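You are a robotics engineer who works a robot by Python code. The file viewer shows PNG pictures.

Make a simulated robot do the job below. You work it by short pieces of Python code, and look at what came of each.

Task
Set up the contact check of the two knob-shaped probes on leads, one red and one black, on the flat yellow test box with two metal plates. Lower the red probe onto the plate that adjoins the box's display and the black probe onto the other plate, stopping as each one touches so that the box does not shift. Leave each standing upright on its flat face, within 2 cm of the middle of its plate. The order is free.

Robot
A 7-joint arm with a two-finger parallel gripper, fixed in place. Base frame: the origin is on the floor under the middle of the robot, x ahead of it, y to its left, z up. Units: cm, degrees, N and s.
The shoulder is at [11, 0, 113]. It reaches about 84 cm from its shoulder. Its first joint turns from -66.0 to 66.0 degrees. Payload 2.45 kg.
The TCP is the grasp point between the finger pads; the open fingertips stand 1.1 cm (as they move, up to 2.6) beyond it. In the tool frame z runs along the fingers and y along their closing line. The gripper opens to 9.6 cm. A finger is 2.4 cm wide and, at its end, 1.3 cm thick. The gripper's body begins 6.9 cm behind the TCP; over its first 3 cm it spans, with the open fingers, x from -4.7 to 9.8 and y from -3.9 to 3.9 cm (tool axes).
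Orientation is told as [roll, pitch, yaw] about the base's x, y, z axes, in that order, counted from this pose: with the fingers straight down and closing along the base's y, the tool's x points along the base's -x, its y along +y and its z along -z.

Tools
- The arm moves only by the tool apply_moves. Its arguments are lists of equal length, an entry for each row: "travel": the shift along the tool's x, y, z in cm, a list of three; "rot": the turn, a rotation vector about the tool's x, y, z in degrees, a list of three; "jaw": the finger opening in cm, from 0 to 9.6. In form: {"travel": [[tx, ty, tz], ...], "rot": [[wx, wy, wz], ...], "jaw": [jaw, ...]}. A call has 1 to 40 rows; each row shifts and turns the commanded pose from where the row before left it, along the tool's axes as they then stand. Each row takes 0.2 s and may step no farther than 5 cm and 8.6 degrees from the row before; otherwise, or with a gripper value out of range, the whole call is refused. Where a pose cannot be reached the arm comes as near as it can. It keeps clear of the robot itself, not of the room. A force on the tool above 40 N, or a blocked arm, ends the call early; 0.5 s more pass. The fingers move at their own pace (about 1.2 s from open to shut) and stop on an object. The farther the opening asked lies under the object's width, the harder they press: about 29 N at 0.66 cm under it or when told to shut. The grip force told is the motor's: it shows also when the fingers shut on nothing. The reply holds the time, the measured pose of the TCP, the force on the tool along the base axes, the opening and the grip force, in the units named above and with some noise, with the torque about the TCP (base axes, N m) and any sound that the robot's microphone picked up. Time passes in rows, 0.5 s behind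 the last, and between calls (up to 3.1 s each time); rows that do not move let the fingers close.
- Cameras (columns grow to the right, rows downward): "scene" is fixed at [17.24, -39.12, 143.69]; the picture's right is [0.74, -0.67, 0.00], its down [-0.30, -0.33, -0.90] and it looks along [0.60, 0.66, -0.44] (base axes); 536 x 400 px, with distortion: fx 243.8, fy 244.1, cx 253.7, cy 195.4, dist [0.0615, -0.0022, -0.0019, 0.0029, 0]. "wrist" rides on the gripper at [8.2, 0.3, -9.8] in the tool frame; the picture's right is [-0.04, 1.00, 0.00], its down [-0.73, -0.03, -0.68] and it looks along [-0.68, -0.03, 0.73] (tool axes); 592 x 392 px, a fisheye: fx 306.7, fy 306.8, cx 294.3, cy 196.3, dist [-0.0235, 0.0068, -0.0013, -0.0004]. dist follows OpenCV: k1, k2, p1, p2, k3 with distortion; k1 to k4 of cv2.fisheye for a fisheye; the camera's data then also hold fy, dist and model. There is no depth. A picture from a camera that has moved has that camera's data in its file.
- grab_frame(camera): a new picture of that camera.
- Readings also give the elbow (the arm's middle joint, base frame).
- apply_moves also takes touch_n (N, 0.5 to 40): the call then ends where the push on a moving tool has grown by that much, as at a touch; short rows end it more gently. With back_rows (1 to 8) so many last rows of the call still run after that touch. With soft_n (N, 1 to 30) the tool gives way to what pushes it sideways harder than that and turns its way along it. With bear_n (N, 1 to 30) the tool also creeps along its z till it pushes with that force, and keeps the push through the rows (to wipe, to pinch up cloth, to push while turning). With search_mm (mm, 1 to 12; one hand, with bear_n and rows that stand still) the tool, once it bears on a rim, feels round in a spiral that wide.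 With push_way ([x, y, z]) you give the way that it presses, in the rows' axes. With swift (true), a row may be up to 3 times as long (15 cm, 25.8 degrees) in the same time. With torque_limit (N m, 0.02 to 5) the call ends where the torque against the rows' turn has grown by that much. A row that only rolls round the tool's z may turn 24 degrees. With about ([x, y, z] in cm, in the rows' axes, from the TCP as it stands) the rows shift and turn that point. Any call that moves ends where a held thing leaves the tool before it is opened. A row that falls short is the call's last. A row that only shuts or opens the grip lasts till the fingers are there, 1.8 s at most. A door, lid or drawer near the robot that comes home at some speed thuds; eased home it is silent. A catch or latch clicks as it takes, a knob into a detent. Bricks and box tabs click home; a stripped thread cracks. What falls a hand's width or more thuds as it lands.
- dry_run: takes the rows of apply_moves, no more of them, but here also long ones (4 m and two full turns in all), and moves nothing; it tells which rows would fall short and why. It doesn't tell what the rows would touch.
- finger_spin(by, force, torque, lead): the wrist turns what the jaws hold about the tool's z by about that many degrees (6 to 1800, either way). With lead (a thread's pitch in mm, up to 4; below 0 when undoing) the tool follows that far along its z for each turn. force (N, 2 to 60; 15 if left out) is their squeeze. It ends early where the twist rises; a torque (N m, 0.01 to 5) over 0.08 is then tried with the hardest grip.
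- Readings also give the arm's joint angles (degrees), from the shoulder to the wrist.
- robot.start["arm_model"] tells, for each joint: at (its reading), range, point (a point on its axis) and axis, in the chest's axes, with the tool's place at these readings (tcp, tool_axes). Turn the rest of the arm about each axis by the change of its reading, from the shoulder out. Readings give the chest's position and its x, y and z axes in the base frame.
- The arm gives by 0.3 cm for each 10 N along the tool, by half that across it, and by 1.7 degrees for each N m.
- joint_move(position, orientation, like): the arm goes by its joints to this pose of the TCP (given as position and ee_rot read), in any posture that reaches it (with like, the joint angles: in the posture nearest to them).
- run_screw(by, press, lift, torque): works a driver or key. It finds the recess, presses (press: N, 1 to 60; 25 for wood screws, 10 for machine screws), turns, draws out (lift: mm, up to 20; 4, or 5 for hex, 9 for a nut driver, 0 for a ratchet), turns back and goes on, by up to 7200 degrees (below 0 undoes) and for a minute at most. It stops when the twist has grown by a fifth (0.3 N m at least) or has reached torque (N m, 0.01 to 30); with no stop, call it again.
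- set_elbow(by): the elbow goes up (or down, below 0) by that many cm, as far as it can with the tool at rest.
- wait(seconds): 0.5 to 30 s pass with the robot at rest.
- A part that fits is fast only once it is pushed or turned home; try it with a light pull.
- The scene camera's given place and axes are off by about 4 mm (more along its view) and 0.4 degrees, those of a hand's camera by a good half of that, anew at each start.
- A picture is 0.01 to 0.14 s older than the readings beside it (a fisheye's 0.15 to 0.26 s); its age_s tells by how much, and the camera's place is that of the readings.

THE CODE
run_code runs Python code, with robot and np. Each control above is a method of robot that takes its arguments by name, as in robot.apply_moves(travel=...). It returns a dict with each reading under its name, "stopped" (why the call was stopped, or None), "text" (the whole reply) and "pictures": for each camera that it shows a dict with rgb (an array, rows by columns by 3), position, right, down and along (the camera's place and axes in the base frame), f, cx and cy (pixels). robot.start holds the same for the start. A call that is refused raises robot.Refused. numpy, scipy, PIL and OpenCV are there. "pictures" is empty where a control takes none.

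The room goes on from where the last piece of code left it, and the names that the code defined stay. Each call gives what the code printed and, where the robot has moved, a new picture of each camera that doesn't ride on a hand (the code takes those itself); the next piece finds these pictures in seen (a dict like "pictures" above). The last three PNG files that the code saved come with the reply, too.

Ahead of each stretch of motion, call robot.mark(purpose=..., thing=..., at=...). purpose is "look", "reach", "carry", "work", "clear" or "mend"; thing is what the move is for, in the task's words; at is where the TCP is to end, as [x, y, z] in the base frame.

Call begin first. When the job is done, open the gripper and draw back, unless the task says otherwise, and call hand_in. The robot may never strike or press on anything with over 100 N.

Request:
begin()

```text
The code runs in /workdir/runs/start0.
clock: 0.0
position: [41.28, 4.16, 110.49]
ee_rot: [0.0, 0.1, 0.0]
ft_force: [-0.1, -0.3, -0.1]
ft_torque: [-0.02, -0.01, 0.01]
grip_width: 9.6
finger_force: 0.0
joint angles: [-7.6, 1.4, 0.3, 119.7, 0.0, 58.9, 7.9]
elbow: [14.44, 0.45, 145.31]
chest position: [11.05, -0.02, 113.08]
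chest axes: [[1.0, 0.0, 0.0], [0.0, 1.0, 0.0], [0.0, 0.0, 1.0]]
at 0 s; pictures: scene
```

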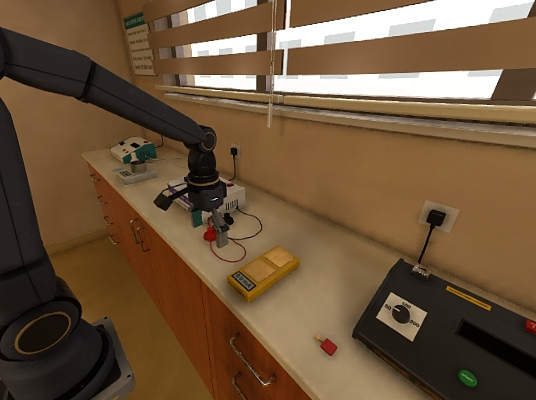

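```python
from PIL import Image
import cv2
print(robot.start.keys())
print(robot.start['arm_model'])
s=robot.grab_frame(camera='scene'); w=robot.grab_frame(camera='wrist')
print(s['text']); print(w['text'])
S0=s['pictures']['scene']; W0=w['pictures']['wrist']
print({k:v for k,v in S0.items() if k!='rgb'})
print({k:v for k,v in W0.items() if k!='rgb'})
Image.fromarray(S0['rgb']).crop((160,160,360,320)).resize((1400,1120),Image.BICUBIC).save('s.png')
Image.fromarray(W0['rgb']).resize((1184,784),Image.BICUBIC).save('w.png')
```

```text
dict_keys(['stopped', 'text', 'clock', 'position', 'ee_rot', 'ft_force', 'ft_torque', 'grip_width', 'finger_force', 'joint angles', 'elbow', 'chest position', 'chest axes', 'pictures', 'arm_model'])
{'at': [-7.59, 1.4, 0.32, 119.71, -0.01, 58.89, 7.91], 'range': [[-64.0, 64.0], [-84.0, 118.0], [-147.0, 147.0], [2.0, 147.0], [-164.0, 164.0], [-115.0, 115.0], [-172.0, 172.0]], 'point': [[0.0, 0.0, -11.6], [0.0, 0.0, 0.0], [0.23, 0.03, 9.67], [3.53, 0.49, 32.16], [13.03, 1.81, 29.62], [30.19, 4.19, 19.17], [30.19, 4.19, 12.67]], 'axis': [[0.0, 0.0, -1.0], [-0.132, 0.9912, 0.0], [0.0242, 0.0032, 0.9997], [-0.1376, 0.9905, 0.0001], [0.848, 0.1179, -0.5167], [-0.1377, 0.9905, 0.0], [0.0, 0.0, -1.0]], 'slides': [False, False, False, False, False, False, False], 'tcp': [30.19, 4.19, -2.49], 'tool_axes': [[-1.0, 0.0, 0.0], [0.0, 1.0, 0.0], [0.0, 0.0, -1.0]]}
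taken
taken
{'position': array([ 17.24, -39.12, 143.69]), 'right': array([ 0.7406, -0.6719,  0.    ]), 'down': array([-0.2977, -0.3282, -0.8965]), 'along': array([ 0.6024,  0.6639, -0.4431]), 'f': 243.8, 'cx': 253.7, 'cy': 195.4, 'fy': 244.1, 'dist': array([ 0.0615, -0.0022, -0.0019,  0.0029,  0.    ]), 'model': 'radial', 'age_s': 0.052}
{'position': array([ 33.02,   4.53, 120.33]), 'right': array([ 0.0405,  0.9992, -0.001 ]), 'down': array([ 0.734 , -0.0291,  0.6786]), 'along': array([ 0.6779, -0.0283, -0.7345]), 'f': 306.7, 'cx': 294.3, 'cy': 196.3, 'fy': 306.8, 'dist': array([-0.0235,  0.0068, -0.0013, -0.0004]), 'model': 'fisheye', 'age_s': 0.188}
at 0 s; pictures: s.png, w.png
```

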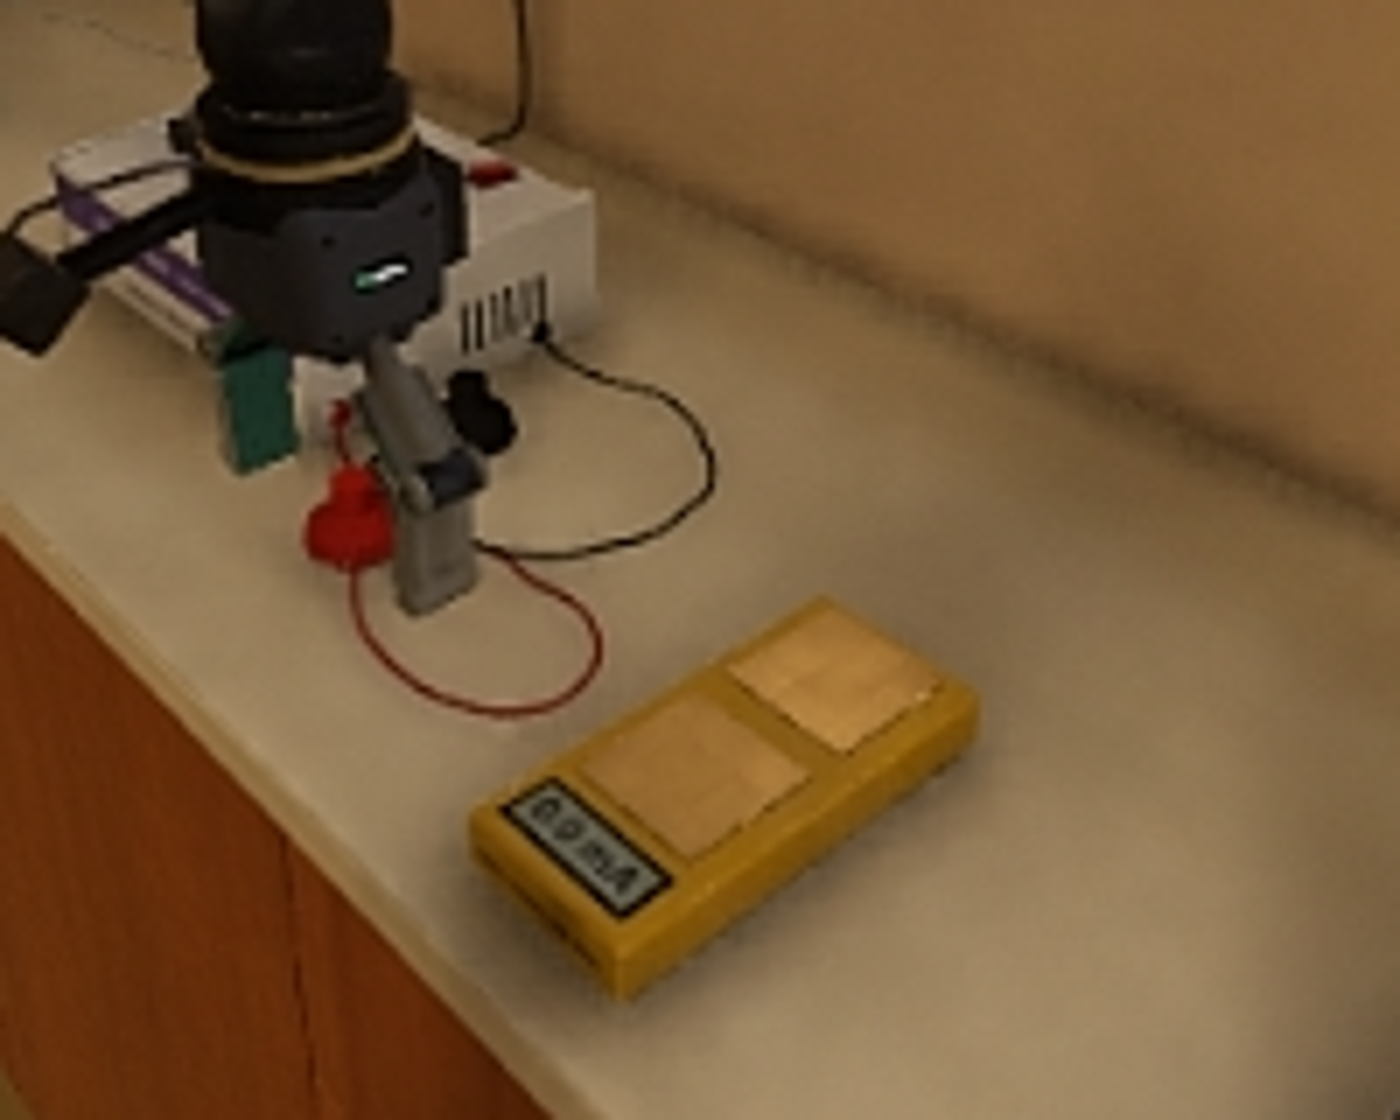

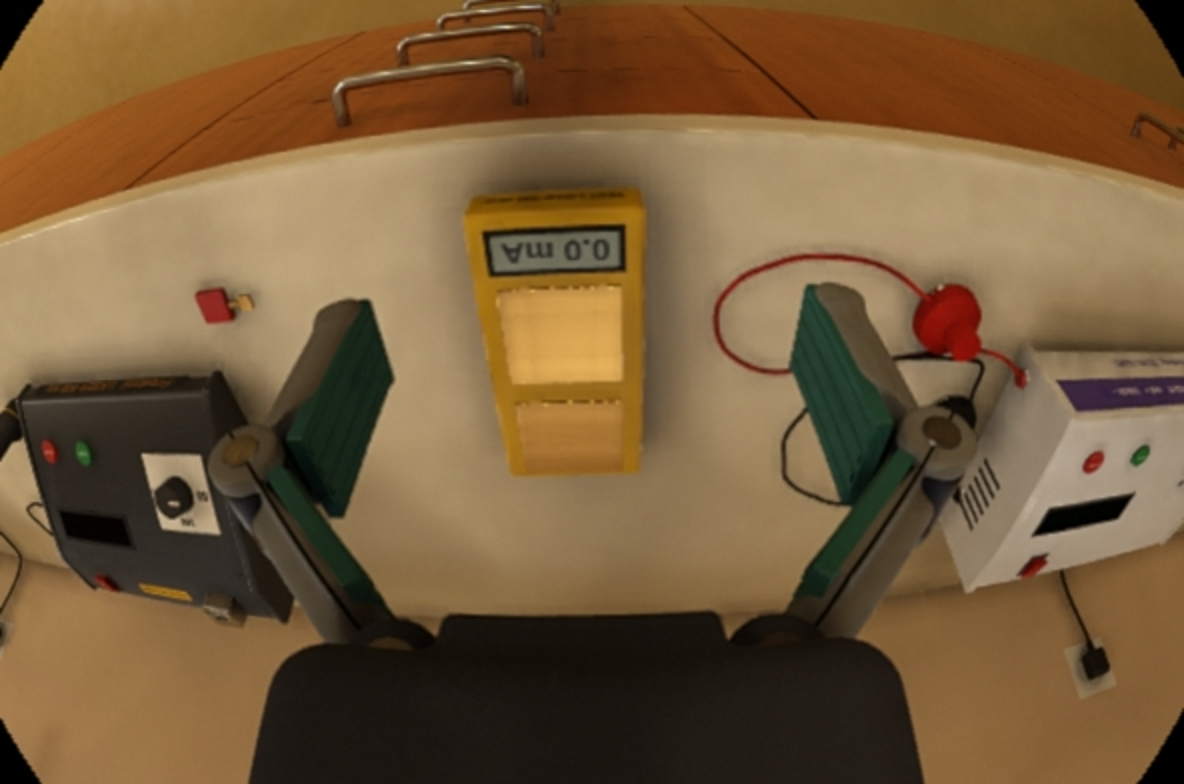

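```python
def K(c): return np.array([[c['f'],0,c['cx']],[0,c.get('fy',c['f']),c['cy']],[0,0,1.]])
def Rm(c): return np.array([c['right'],c['down'],c['along']],float)
def ray(c,u,v):
    p=np.array([[[u,v]]],float)
    if c['model']=='fisheye': n=cv2.fisheye.undistortPoints(p,K(c),np.array(c['dist'],float))[0,0]
    else: n=cv2.undistortPoints(p,K(c),np.array(c['dist'],float))[0,0]
    d=Rm(c).T@np.array([n[0],n[1],1]); return np.array(c['position'],float),d/np.linalg.norm(d)
def proj(c,P):
    P=np.atleast_2d(np.array(P,float)); q=((P-c['position'])@Rm(c).T).reshape(-1,1,3)
    if c['model']=='fisheye': r=cv2.fisheye.projectPoints(q,np.zeros(3),np.zeros(3),K(c),np.array(c['dist'],float))[0]
    else: r=cv2.projectPoints(q,np.zeros(3),np.zeros(3),K(c),np.array(c['dist'],float))[0]
    return r.reshape(-1,2)
def atz(c,u,v,z):
    o,d=ray(c,u,v); return o+d*(z-o[2])/d[2]
def tri(*obs):
    A=np.zeros((3,3));b=np.zeros(3);rs=[]
    for c,u,v in obs:
        o,d=ray(c,u,v);M=np.eye(3)-np.outer(d,d);A+=M;b+=M@o;rs.append((o,M))
    P=np.linalg.solve(A,b); return P.round(2),[round(float(np.linalg.norm(M@(P-o))),2) for o,M in rs]
def avg(cam,n=8):
    ps=[robot.grab_frame(camera=cam)['pictures'][cam] for i in range(n)]
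    c=dict(ps[-1]); c['rgb']=np.mean([p['rgb'] for p in ps],0).round().astype(np.uint8); return c
def zoom(c,box,k,name,gamma=1.0,pts=None,step=10):
    x0,y0,x1,y1=box
    im=c['rgb'][y0:y1,x0:x1]
    im=(255*(im/255.)**gamma).astype(np.uint8)
    im=cv2.resize(im,None,fx=k,fy=k,interpolation=cv2.INTER_CUBIC).copy()
    for x in range(-(-x0//step)*step,x1,step):
        X=int((x-x0+.5)*k); cv2.line(im,(X,0),(X,8),(0,255,255),1); cv2.putText(im,str(x),(X-12,20),0,.4,(0,255,255),1)
    for y in range(-(-y0//step)*step,y1,step):
        Y=int((y-y0+.5)*k); cv2.line(im,(0,Y),(8,Y),(0,255,255),1); cv2.putText(im,str(y),(10,Y+4),0,.4,(0,255,255),1)
    if pts is not None:
        for u,v in proj(c,pts): cv2.circle(im,(int(round((u-x0+.5)*k-.5)),int(round((v-y0+.5)*k-.5))),1,(0,255,0),-1)
    Image.fromarray(im).save(name)
S0=avg('scene');W0=avg('wrist')
zoom(S0,(220,238,308,308),12,'a.png',.8)
zoom(W0,(220,85,340,245),7,'b.png',.8)
zoom(S0,(195,195,270,268),14,'c.png',.6)
```

```text
at 0 s; pictures: a.png, b.png, c.png
```

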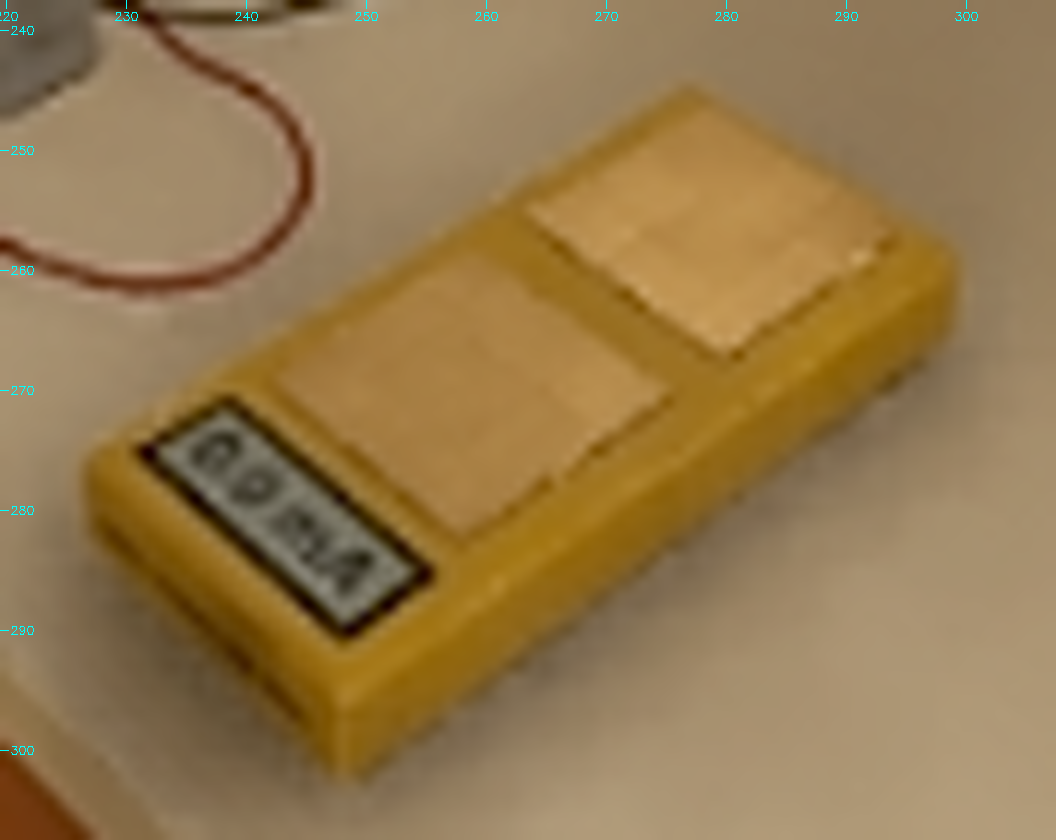

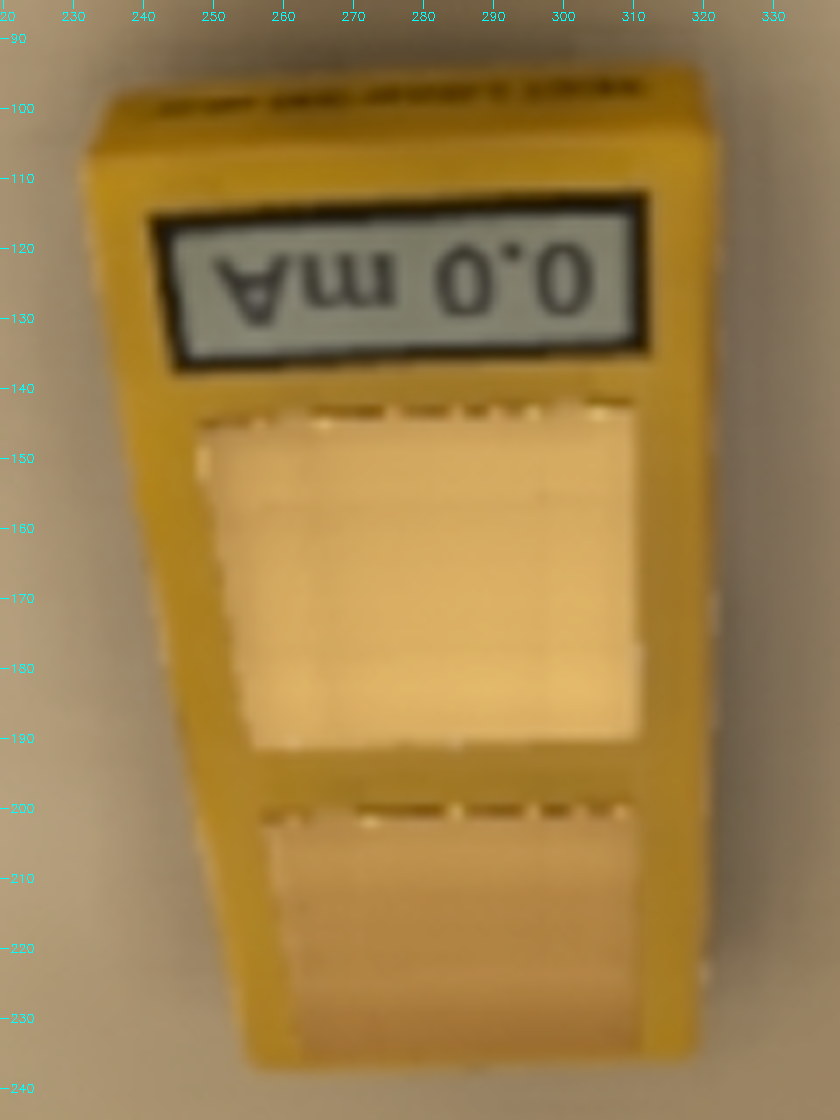

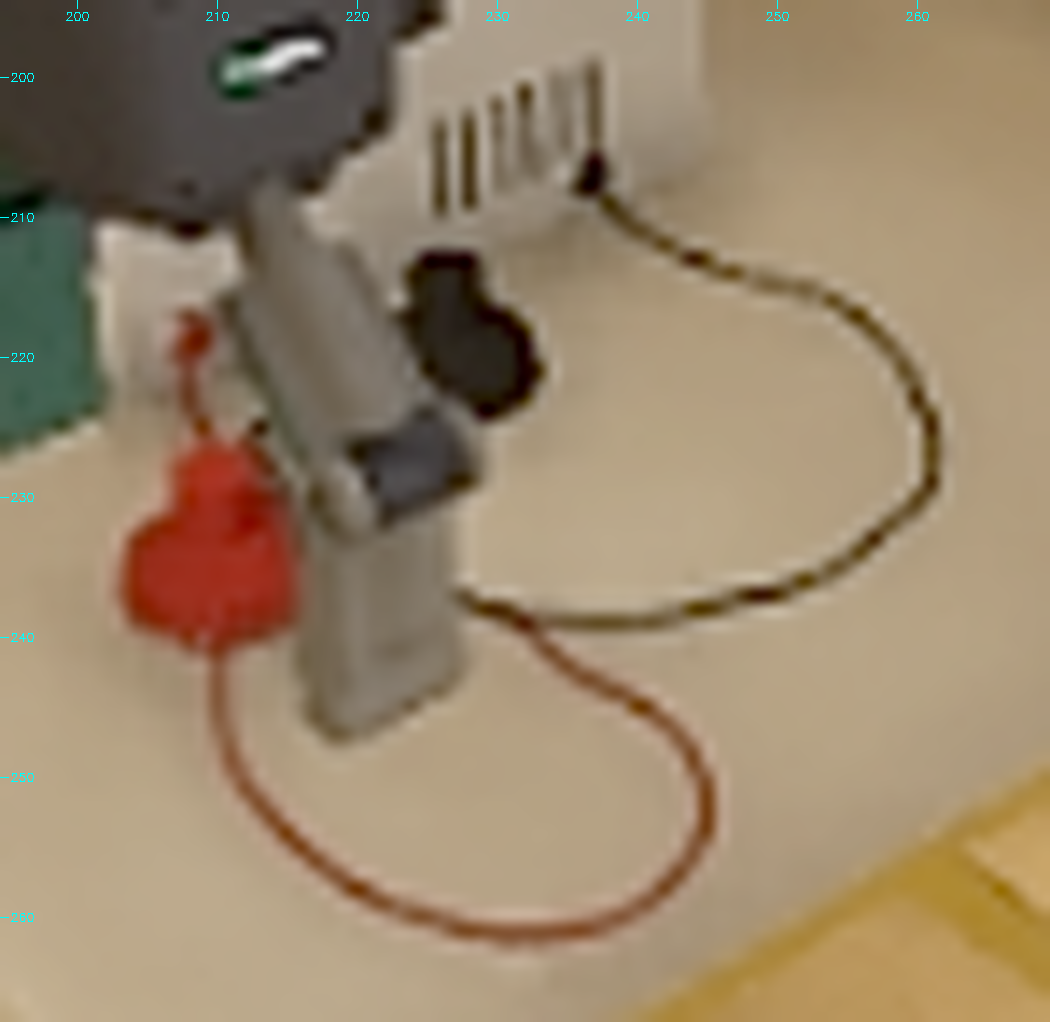

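```python
def zp(box,k,X,Y): return (box[0]+(X+.5)/k-.5, box[1]+(Y+.5)/k-.5)
a=lambda X,Y:(S0,*zp((220,238),12,X,Y)); b=lambda X,Y:(W0,*zp((220,85),7,X,Y))
pairs={'d_nl':((133,453),(649,190)),'d_fl':((228,394),(651,355)),'d_fr':((438,574),(174,376)),'d_nr':((345,642),(148,214)),
'p1_nl':((270,380),(636,405)),'p1_fl':((470,252),(640,738)),'p1_fr':((674,392),(252,750)),'p1_nr':((462,540),(196,426)),
'p2_nl':((522,208),(636,812)),'p2_fl':((705,100),(640,1052)),'p2_fr':((898,235),(298,1062)),'p2_nr':((728,358),(263,822))}
PT={}
for k,(p,q) in pairs.items():
    PT[k],e=tri(a(*p),b(*q)); print(k,PT[k],e)
print('bottom corner',tri(a(345,783),b(110,92)))
zoom(W0,(430,120,530,230),10,'a.png',.6)
zoom(W0,(345,110,545,280),6,'b.png',.6)
```

```text
d_nl [48.54  5.81 90.37] [0.24, 0.24]
d_fl [51.61  5.84 90.3 ] [0.22, 0.22]
d_fr [51.57 -2.04 90.37] [0.2, 0.2]
d_nr [48.57 -2.07 90.38] [0.26, 0.26]
p1_nl [52.73  5.59 90.16] [0.27, 0.27]
p1_fl [59.92  5.62 90.25] [0.13, 0.13]
p1_fr [59.99 -1.72 90.32] [0.23, 0.23]
p1_nr [52.55 -1.77 90.5 ] [0.24, 0.24]
p2_nl [61.7   5.54 90.61] [0.28, 0.28]
p2_fl [69.21  5.64 90.29] [0.26, 0.26]
p2_fr [68.76 -1.84 90.54] [0.11, 0.11]
p2_nr [61.98 -1.76 90.22] [0.23, 0.23]
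bottom corner (array([47.66, -3.05, 87.5 ]), [0.27, 0.27])
at 0 s; pictures: a.png, b.png
```

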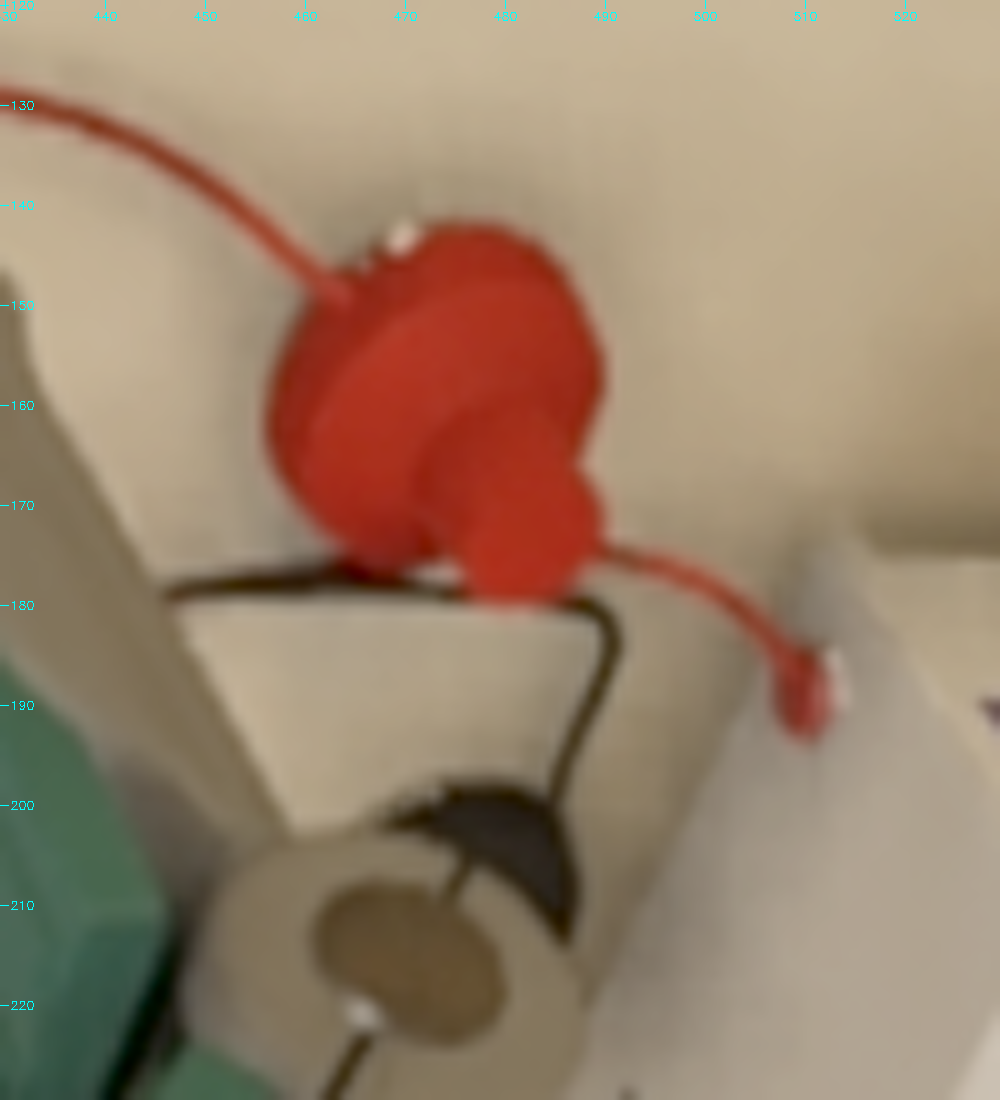

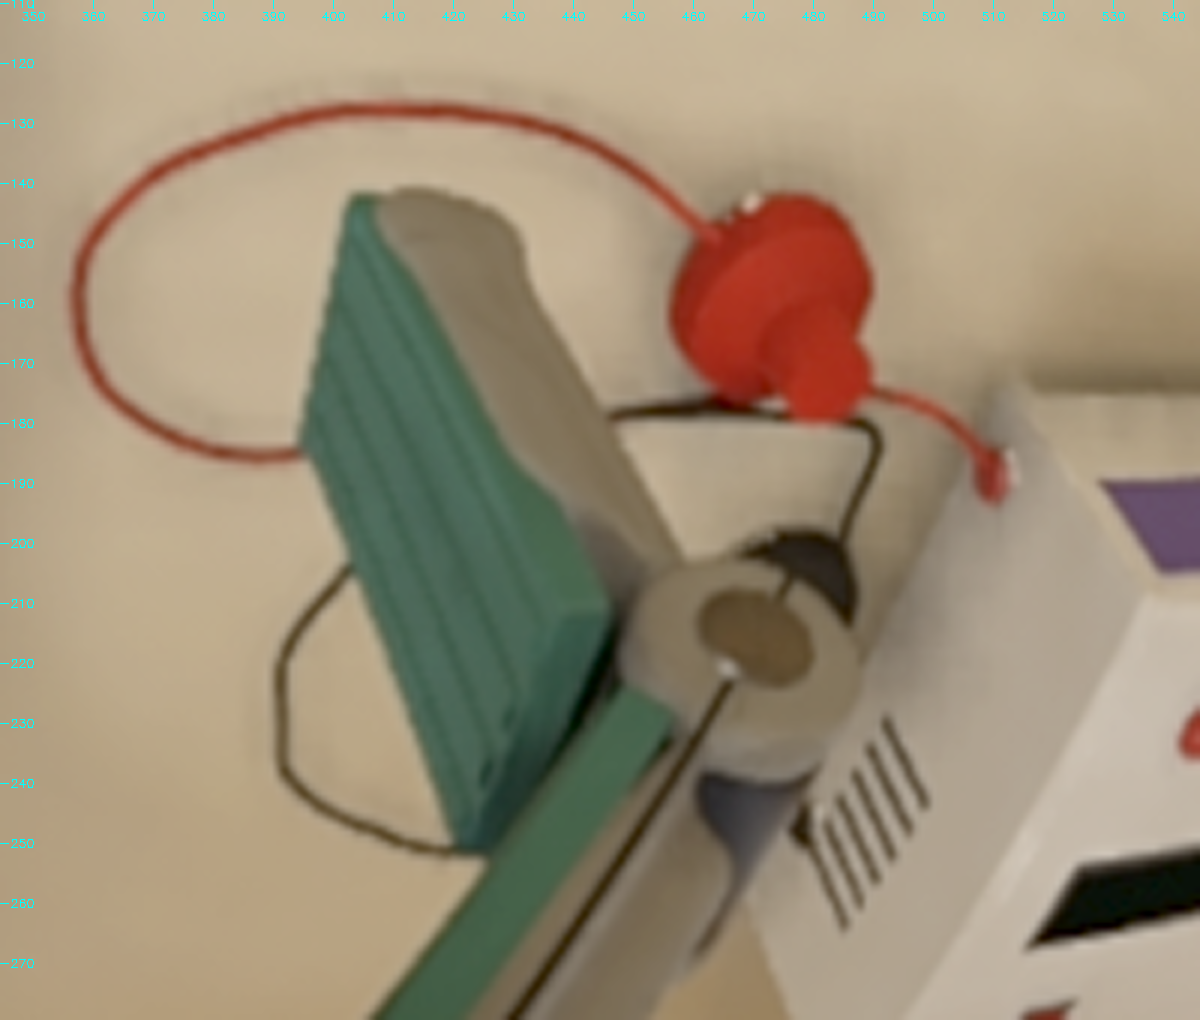

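```python
c_=lambda X,Y:(S0,*zp((195,195),14,X,Y)); a_=lambda X,Y:(W0,*zp((430,120),10,X,Y)); b_=lambda X,Y:(W0,*zp((345,110),6,X,Y))
print('red top',tri(c_(215,462),a_(528,540)))
print('red lead at probe',tri(c_(216,618),a_(340,293)))
print('red socket',tri(c_(192,335),a_(805,700)))
print('black socket',tri(c_(592,172),b_(803,830)))
print('red body top centre',tri(c_(210,555),a_(455,410)))
zt=87.4
red=[b_(*p) for p in [(715,238),(640,170),(540,125),(400,108),(280,125),(160,175),(90,250),(78,320),(110,400),(190,445),(295,455)]]
print([atz(*p,zt+.2).round(1).tolist() for p in red])
redS=[c_(*p) for p in [(216,650),(220,740),(260,820),(350,890),(500,935),(620,915),(700,840),(700,760),(640,705),(570,665),(525,620),(460,597)]]
print([atz(*p,zt+.2).round(1).tolist() for p in redS])
print([atz(*b_(*p),zt+.2).round(1).tolist() for p in [(610,415),(720,400),(870,392),(930,405),(975,450)]])
blk=[c_(*p) for p in [(600,195),(660,245),(740,275),(830,300),(900,360),(935,450),(900,520),(820,578),(700,610),(600,622),(520,615),(460,597)]]
print([atz(*p,zt+.2).round(1).tolist() for p in blk])
print([atz(*b_(*p),zt+.2).round(1).tolist() for p in [(610,415),(720,408),(800,418),(865,425),(877,445),(842,540)]])
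print('black top',atz(*c_(445,268),91.6))
def cyl(x,y,r,z,n=40):
    t=np.linspace(0,2*np.pi,n,endpoint=False); return np.c_[x+r*np.cos(t),y+r*np.sin(t),np.full(n,z)]
zoom(S0,(160,165,260,245),12,'a.png',.6)
zoom(W0,(460,160,592,310),7,'b.png',.6)
```

```text
red top (array([57.1 , 29.98, 91.16]), [0.34, 0.34])
red lead at probe (array([54.88, 27.1 , 88.59]), [0.44, 0.44])
red socket (array([62.72, 40.1 , 88.34]), [0.22, 0.22])
black socket (array([78.45, 40.09, 88.29]), [0.11, 0.11])
red body top centre (array([56.65, 29.81, 88.54]), [0.22, 0.22])
[[55.1, 27.7, 87.6], [53.3, 25.0, 87.6], [52.2, 22.2, 87.6], [51.9, 18.7, 87.6], [52.4, 16.0, 87.6], [53.6, 13.5, 87.6], [55.6, 12.1, 87.6], [57.5, 12.0, 87.6], [59.8, 13.0, 87.6], [61.2, 15.1, 87.6], [61.6, 17.9, 87.6]]
[[55.3, 27.4, 87.6], [53.3, 24.1, 87.6], [52.3, 20.7, 87.6], [52.5, 17.1, 87.6], [54.2, 13.3, 87.6], [56.8, 11.9, 87.6], [60.0, 12.7, 87.6], [62.0, 15.1, 87.6], [62.2, 17.9, 87.6], [61.9, 20.4, 87.6], [62.3, 22.8, 87.6], [61.6, 24.9, 87.6]]
[[60.5, 26.3, 87.6], [60.1, 29.5, 87.6], [59.8, 34.5, 87.6], [60.3, 36.8, 87.6], [62.0, 39.4, 87.6]]
[[78.6, 39.8, 87.6], [77.9, 35.9, 87.6], [78.6, 32.7, 87.6], [79.7, 29.7, 87.6], [78.9, 25.6, 87.6], [76.3, 21.3, 87.6], [73.1, 19.4, 87.6], [69.5, 18.9, 87.6], [66.1, 20.0, 87.6], [63.7, 21.4, 87.6], [62.3, 23.1, 87.6], [61.6, 24.9, 87.6]]
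[[60.5, 26.3, 87.6], [60.3, 29.6, 87.6], [60.7, 32.4, 87.6], [61.0, 34.8, 87.6], [61.7, 35.5, 87.6], [65.3, 35.8, 87.6]]
black top [67.96804868 33.8511907  91.6       ]
at 0 s; pictures: a.png, b.png
```

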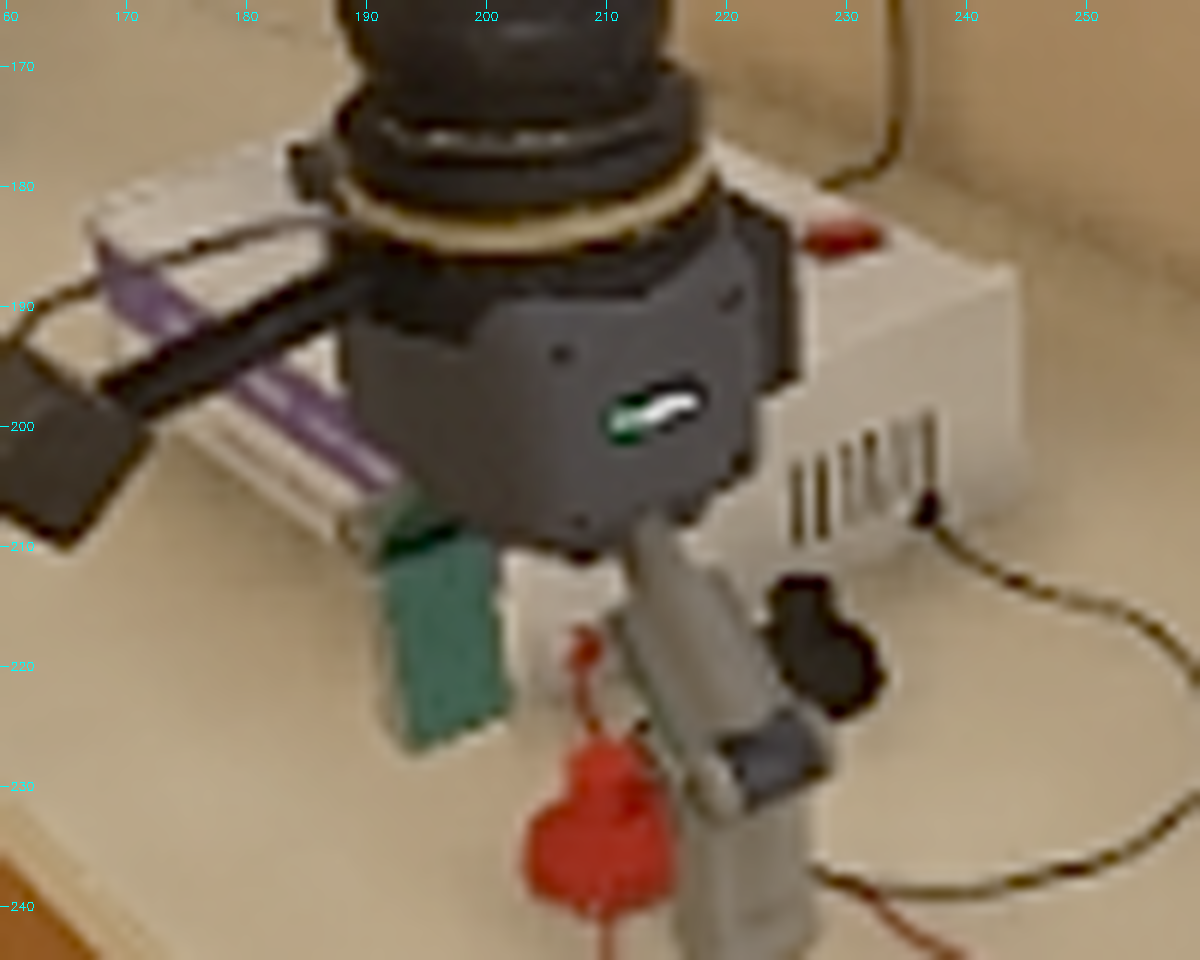

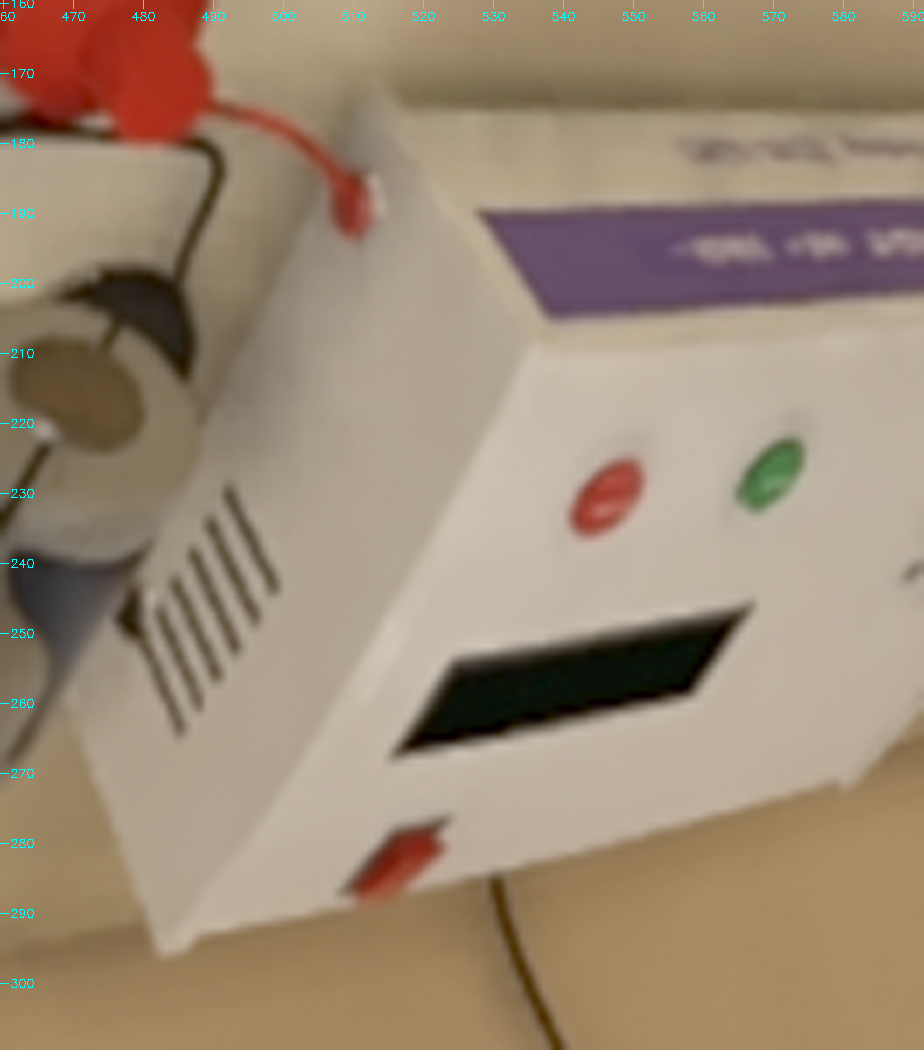

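```python
a2=lambda X,Y:(S0,*zp((160,165),12,X,Y)); b2=lambda X,Y:(W0,*zp((460,160),7,X,Y))
print('unit rear top corner',tri(a2(1015,270),b2(163,955)))
o,d=ray(*b2(535,345)); print('front top',o+d*(40.6-o[1])/d[1])
o,d=ray(*b2(372,90)); print('front bottom',o+d*(40.6-o[1])/d[1])
def model(x,y,z0,R=2.8,r=1.45,h=1.6,H=4.0): return np.vstack([cyl(x,y,R,z0+.15),cyl(x,y,R,z0+h),cyl(x,y,r,z0+h),cyl(x,y,r,z0+H)])
M=np.vstack([model(56.9,29.8,87.2),model(68.3,34.6,87.2)])
zoom(W0,(430,120,530,230),10,'a.png',.6,M)
zoom(S0,(195,195,250,250),18,'b.png',.6,M)
```

```text
unit rear top corner (array([83.19, 40.14, 96.98]), [0.1, 0.1])
front top [60.49321187 40.6        95.00346211]
front bottom [60.21254035 40.6        86.47433314]
at 0 s; pictures: a.png, b.png
```

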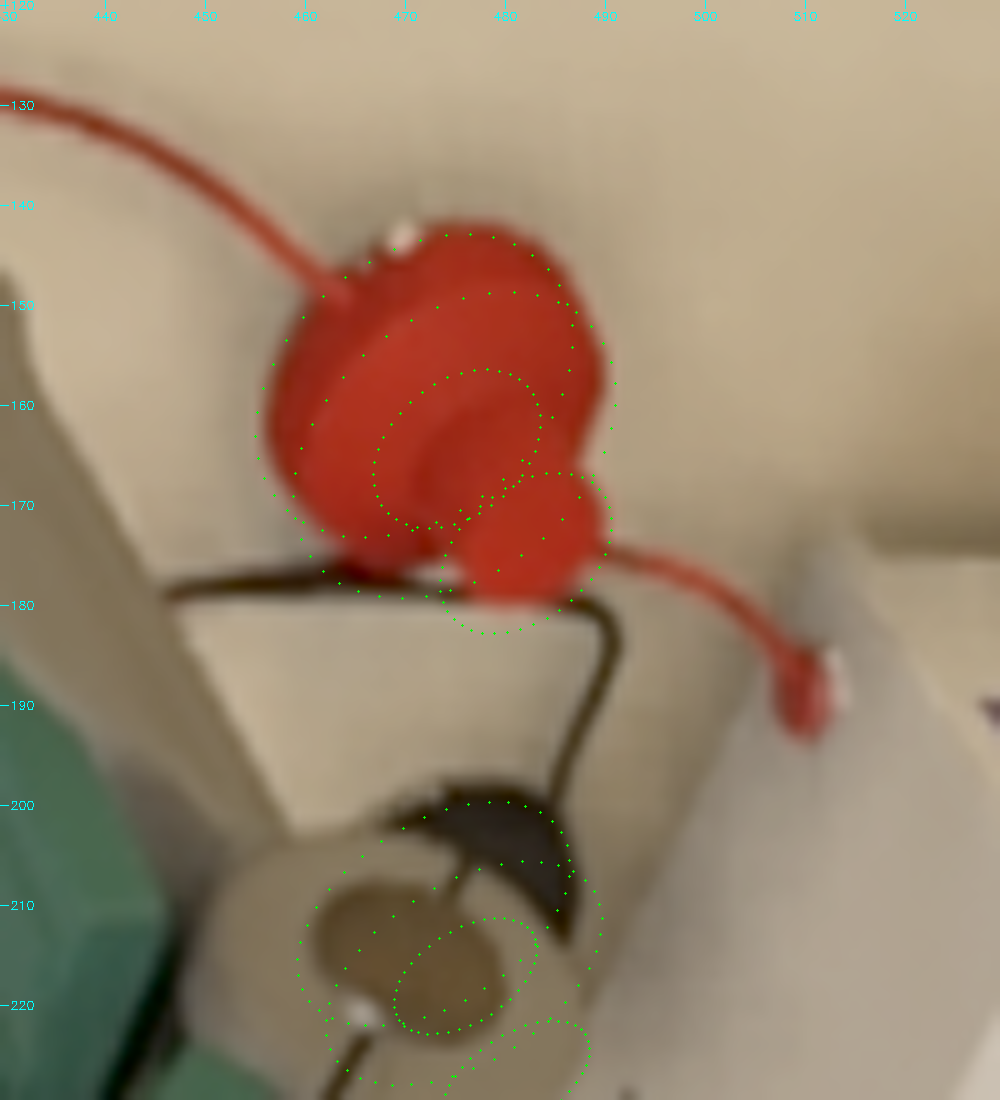

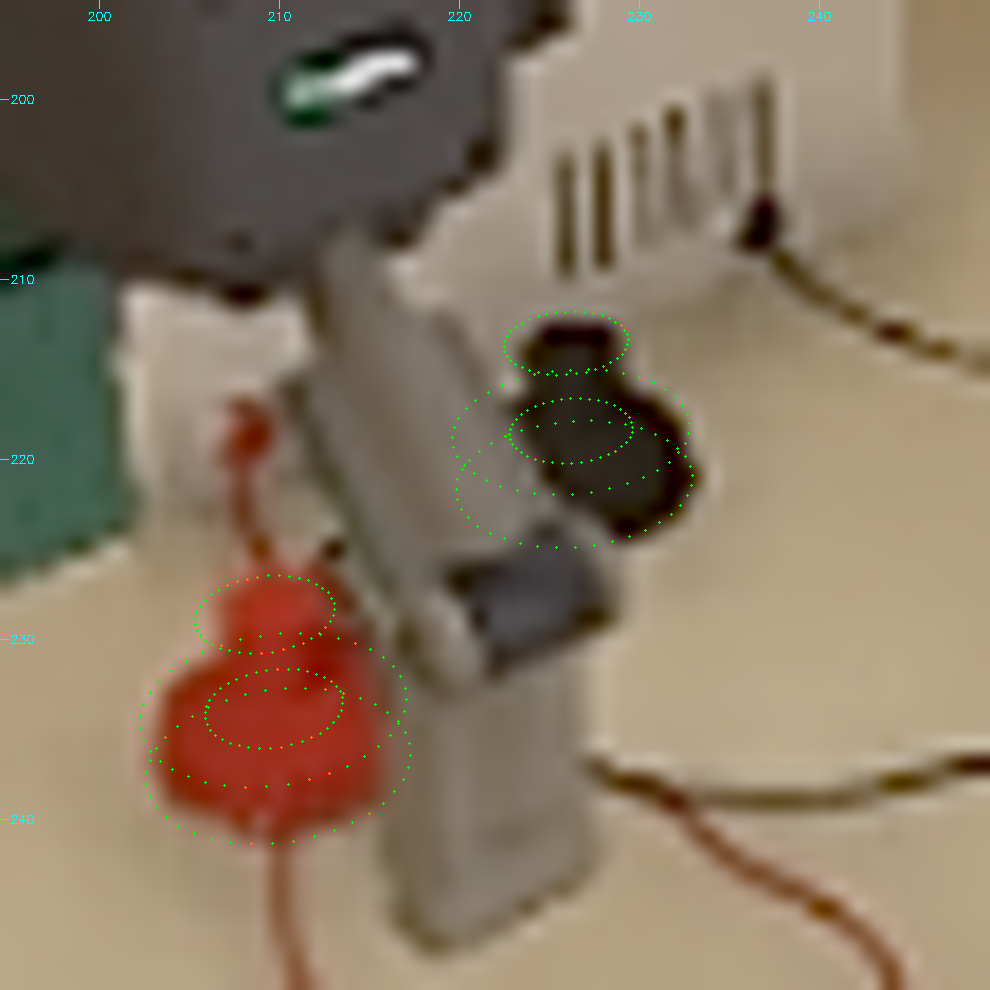

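```python
from scipy.spatial.transform import Rotation as Ro
from scipy.interpolate import PchipInterpolator
R0=np.diag([-1.,1,-1])
def Rof(e): return Ro.from_euler('xyz',e,degrees=True).as_matrix()@R0
cur={'p':np.array(robot.start['position'],float),'e':np.array([0.,0,0]),'j':9.6}
def plan(wps,jaw=None,v=3.6,w=7.0,n=None):
    # wps: [x,y,z,yaw] ; smooth path, eased at both ends
    P=np.array([[*cur['p'],cur['e'][2]]]+[list(q) for q in wps],float)
    d=np.maximum(np.linalg.norm(np.diff(P[:,:3],axis=0),axis=1)/v,np.abs(np.diff(P[:,3]))/w)
    s=np.r_[0,np.cumsum(d)]; f=PchipInterpolator(s,P)
    ss=np.linspace(0,s[-1],600); Q=f(ss)
    L=np.r_[0,np.cumsum(np.maximum(np.linalg.norm(np.diff(Q[:,:3],axis=0),axis=1)/v,np.abs(np.diff(Q[:,3]))/w))]
    if n is None: n=int(np.ceil(L[-1]))+3
    sp=np.minimum(1,np.minimum(np.arange(n)+1,n-np.arange(n))/4.); u=np.r_[0,np.cumsum(sp)]/sp.sum()
    Q=f(np.interp(u*L[-1],L,ss))
    tr=[];ro=[]
    for i in range(n):
        Ra=Rof([0,0,Q[i,3]]);Rb=Rof([0,0,Q[i+1,3]])
        tr.append((Ra.T@(Q[i+1,:3]-Q[i,:3])).tolist()); ro.append(Ro.from_matrix(Ra.T@Rb).as_rotvec(degrees=True).tolist())
    j=cur['j'] if jaw is None else jaw
    return dict(travel=tr,rot=ro,jaw=[j]*n),Q
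def go(wps,jaw=None,v=3.6,w=7.0,n=None,**kw):
    rows,Q=plan(wps,jaw,v,w,n)
    r=robot.apply_moves(**rows,**kw)
    cur['j']=rows['jaw'][-1]
    if r['stopped']: cur['p']=np.array(r['position'],float); cur['e']=np.array([0,0,r['ee_rot'][2]],float)
    else: cur['p']=Q[-1,:3].copy(); cur['e']=np.array([0,0,Q[-1,3]])
    print(r['text']); return r
robot.mark(purpose='reach',thing='black probe',at=[54,25,104])
r=go([[54,25,104,0]],jaw=4.8)
W1=avg('wrist');S1=avg('scene')
zoom(W1,(0,0,592,392),2,'a.png',.7,step=50)
zoom(W1,(280,60,450,240),6,'b.png',.6)
zoom(S1,(180,170,310,310),8,'c.png',.6)
```

```text
clock: 2.7
position: [53.69, 24.94, 103.93]
ee_rot: [-0.1, 0.2, 0.0]
ft_force: [-0.2, 0.3, 1.0]
ft_torque: [-0.01, 0.0, 0.0]
grip_width: 4.76
finger_force: 0.0
joint angles: [-26.1, 37.8, 6.6, 79.9, -4.6, 62.7, 33.5]
elbow: [30.62, 10.04, 136.77]
joints allow a turn about the tool's z of: [170.0, -240.0]
chest position: [11.05, -0.02, 113.08]
chest axes: [[1.0, 0.0, 0.0], [0.0, 1.0, 0.0], [0.0, 0.0, 1.0]]
at 3 s; pictures: scene, a.png, b.png, c.png
```

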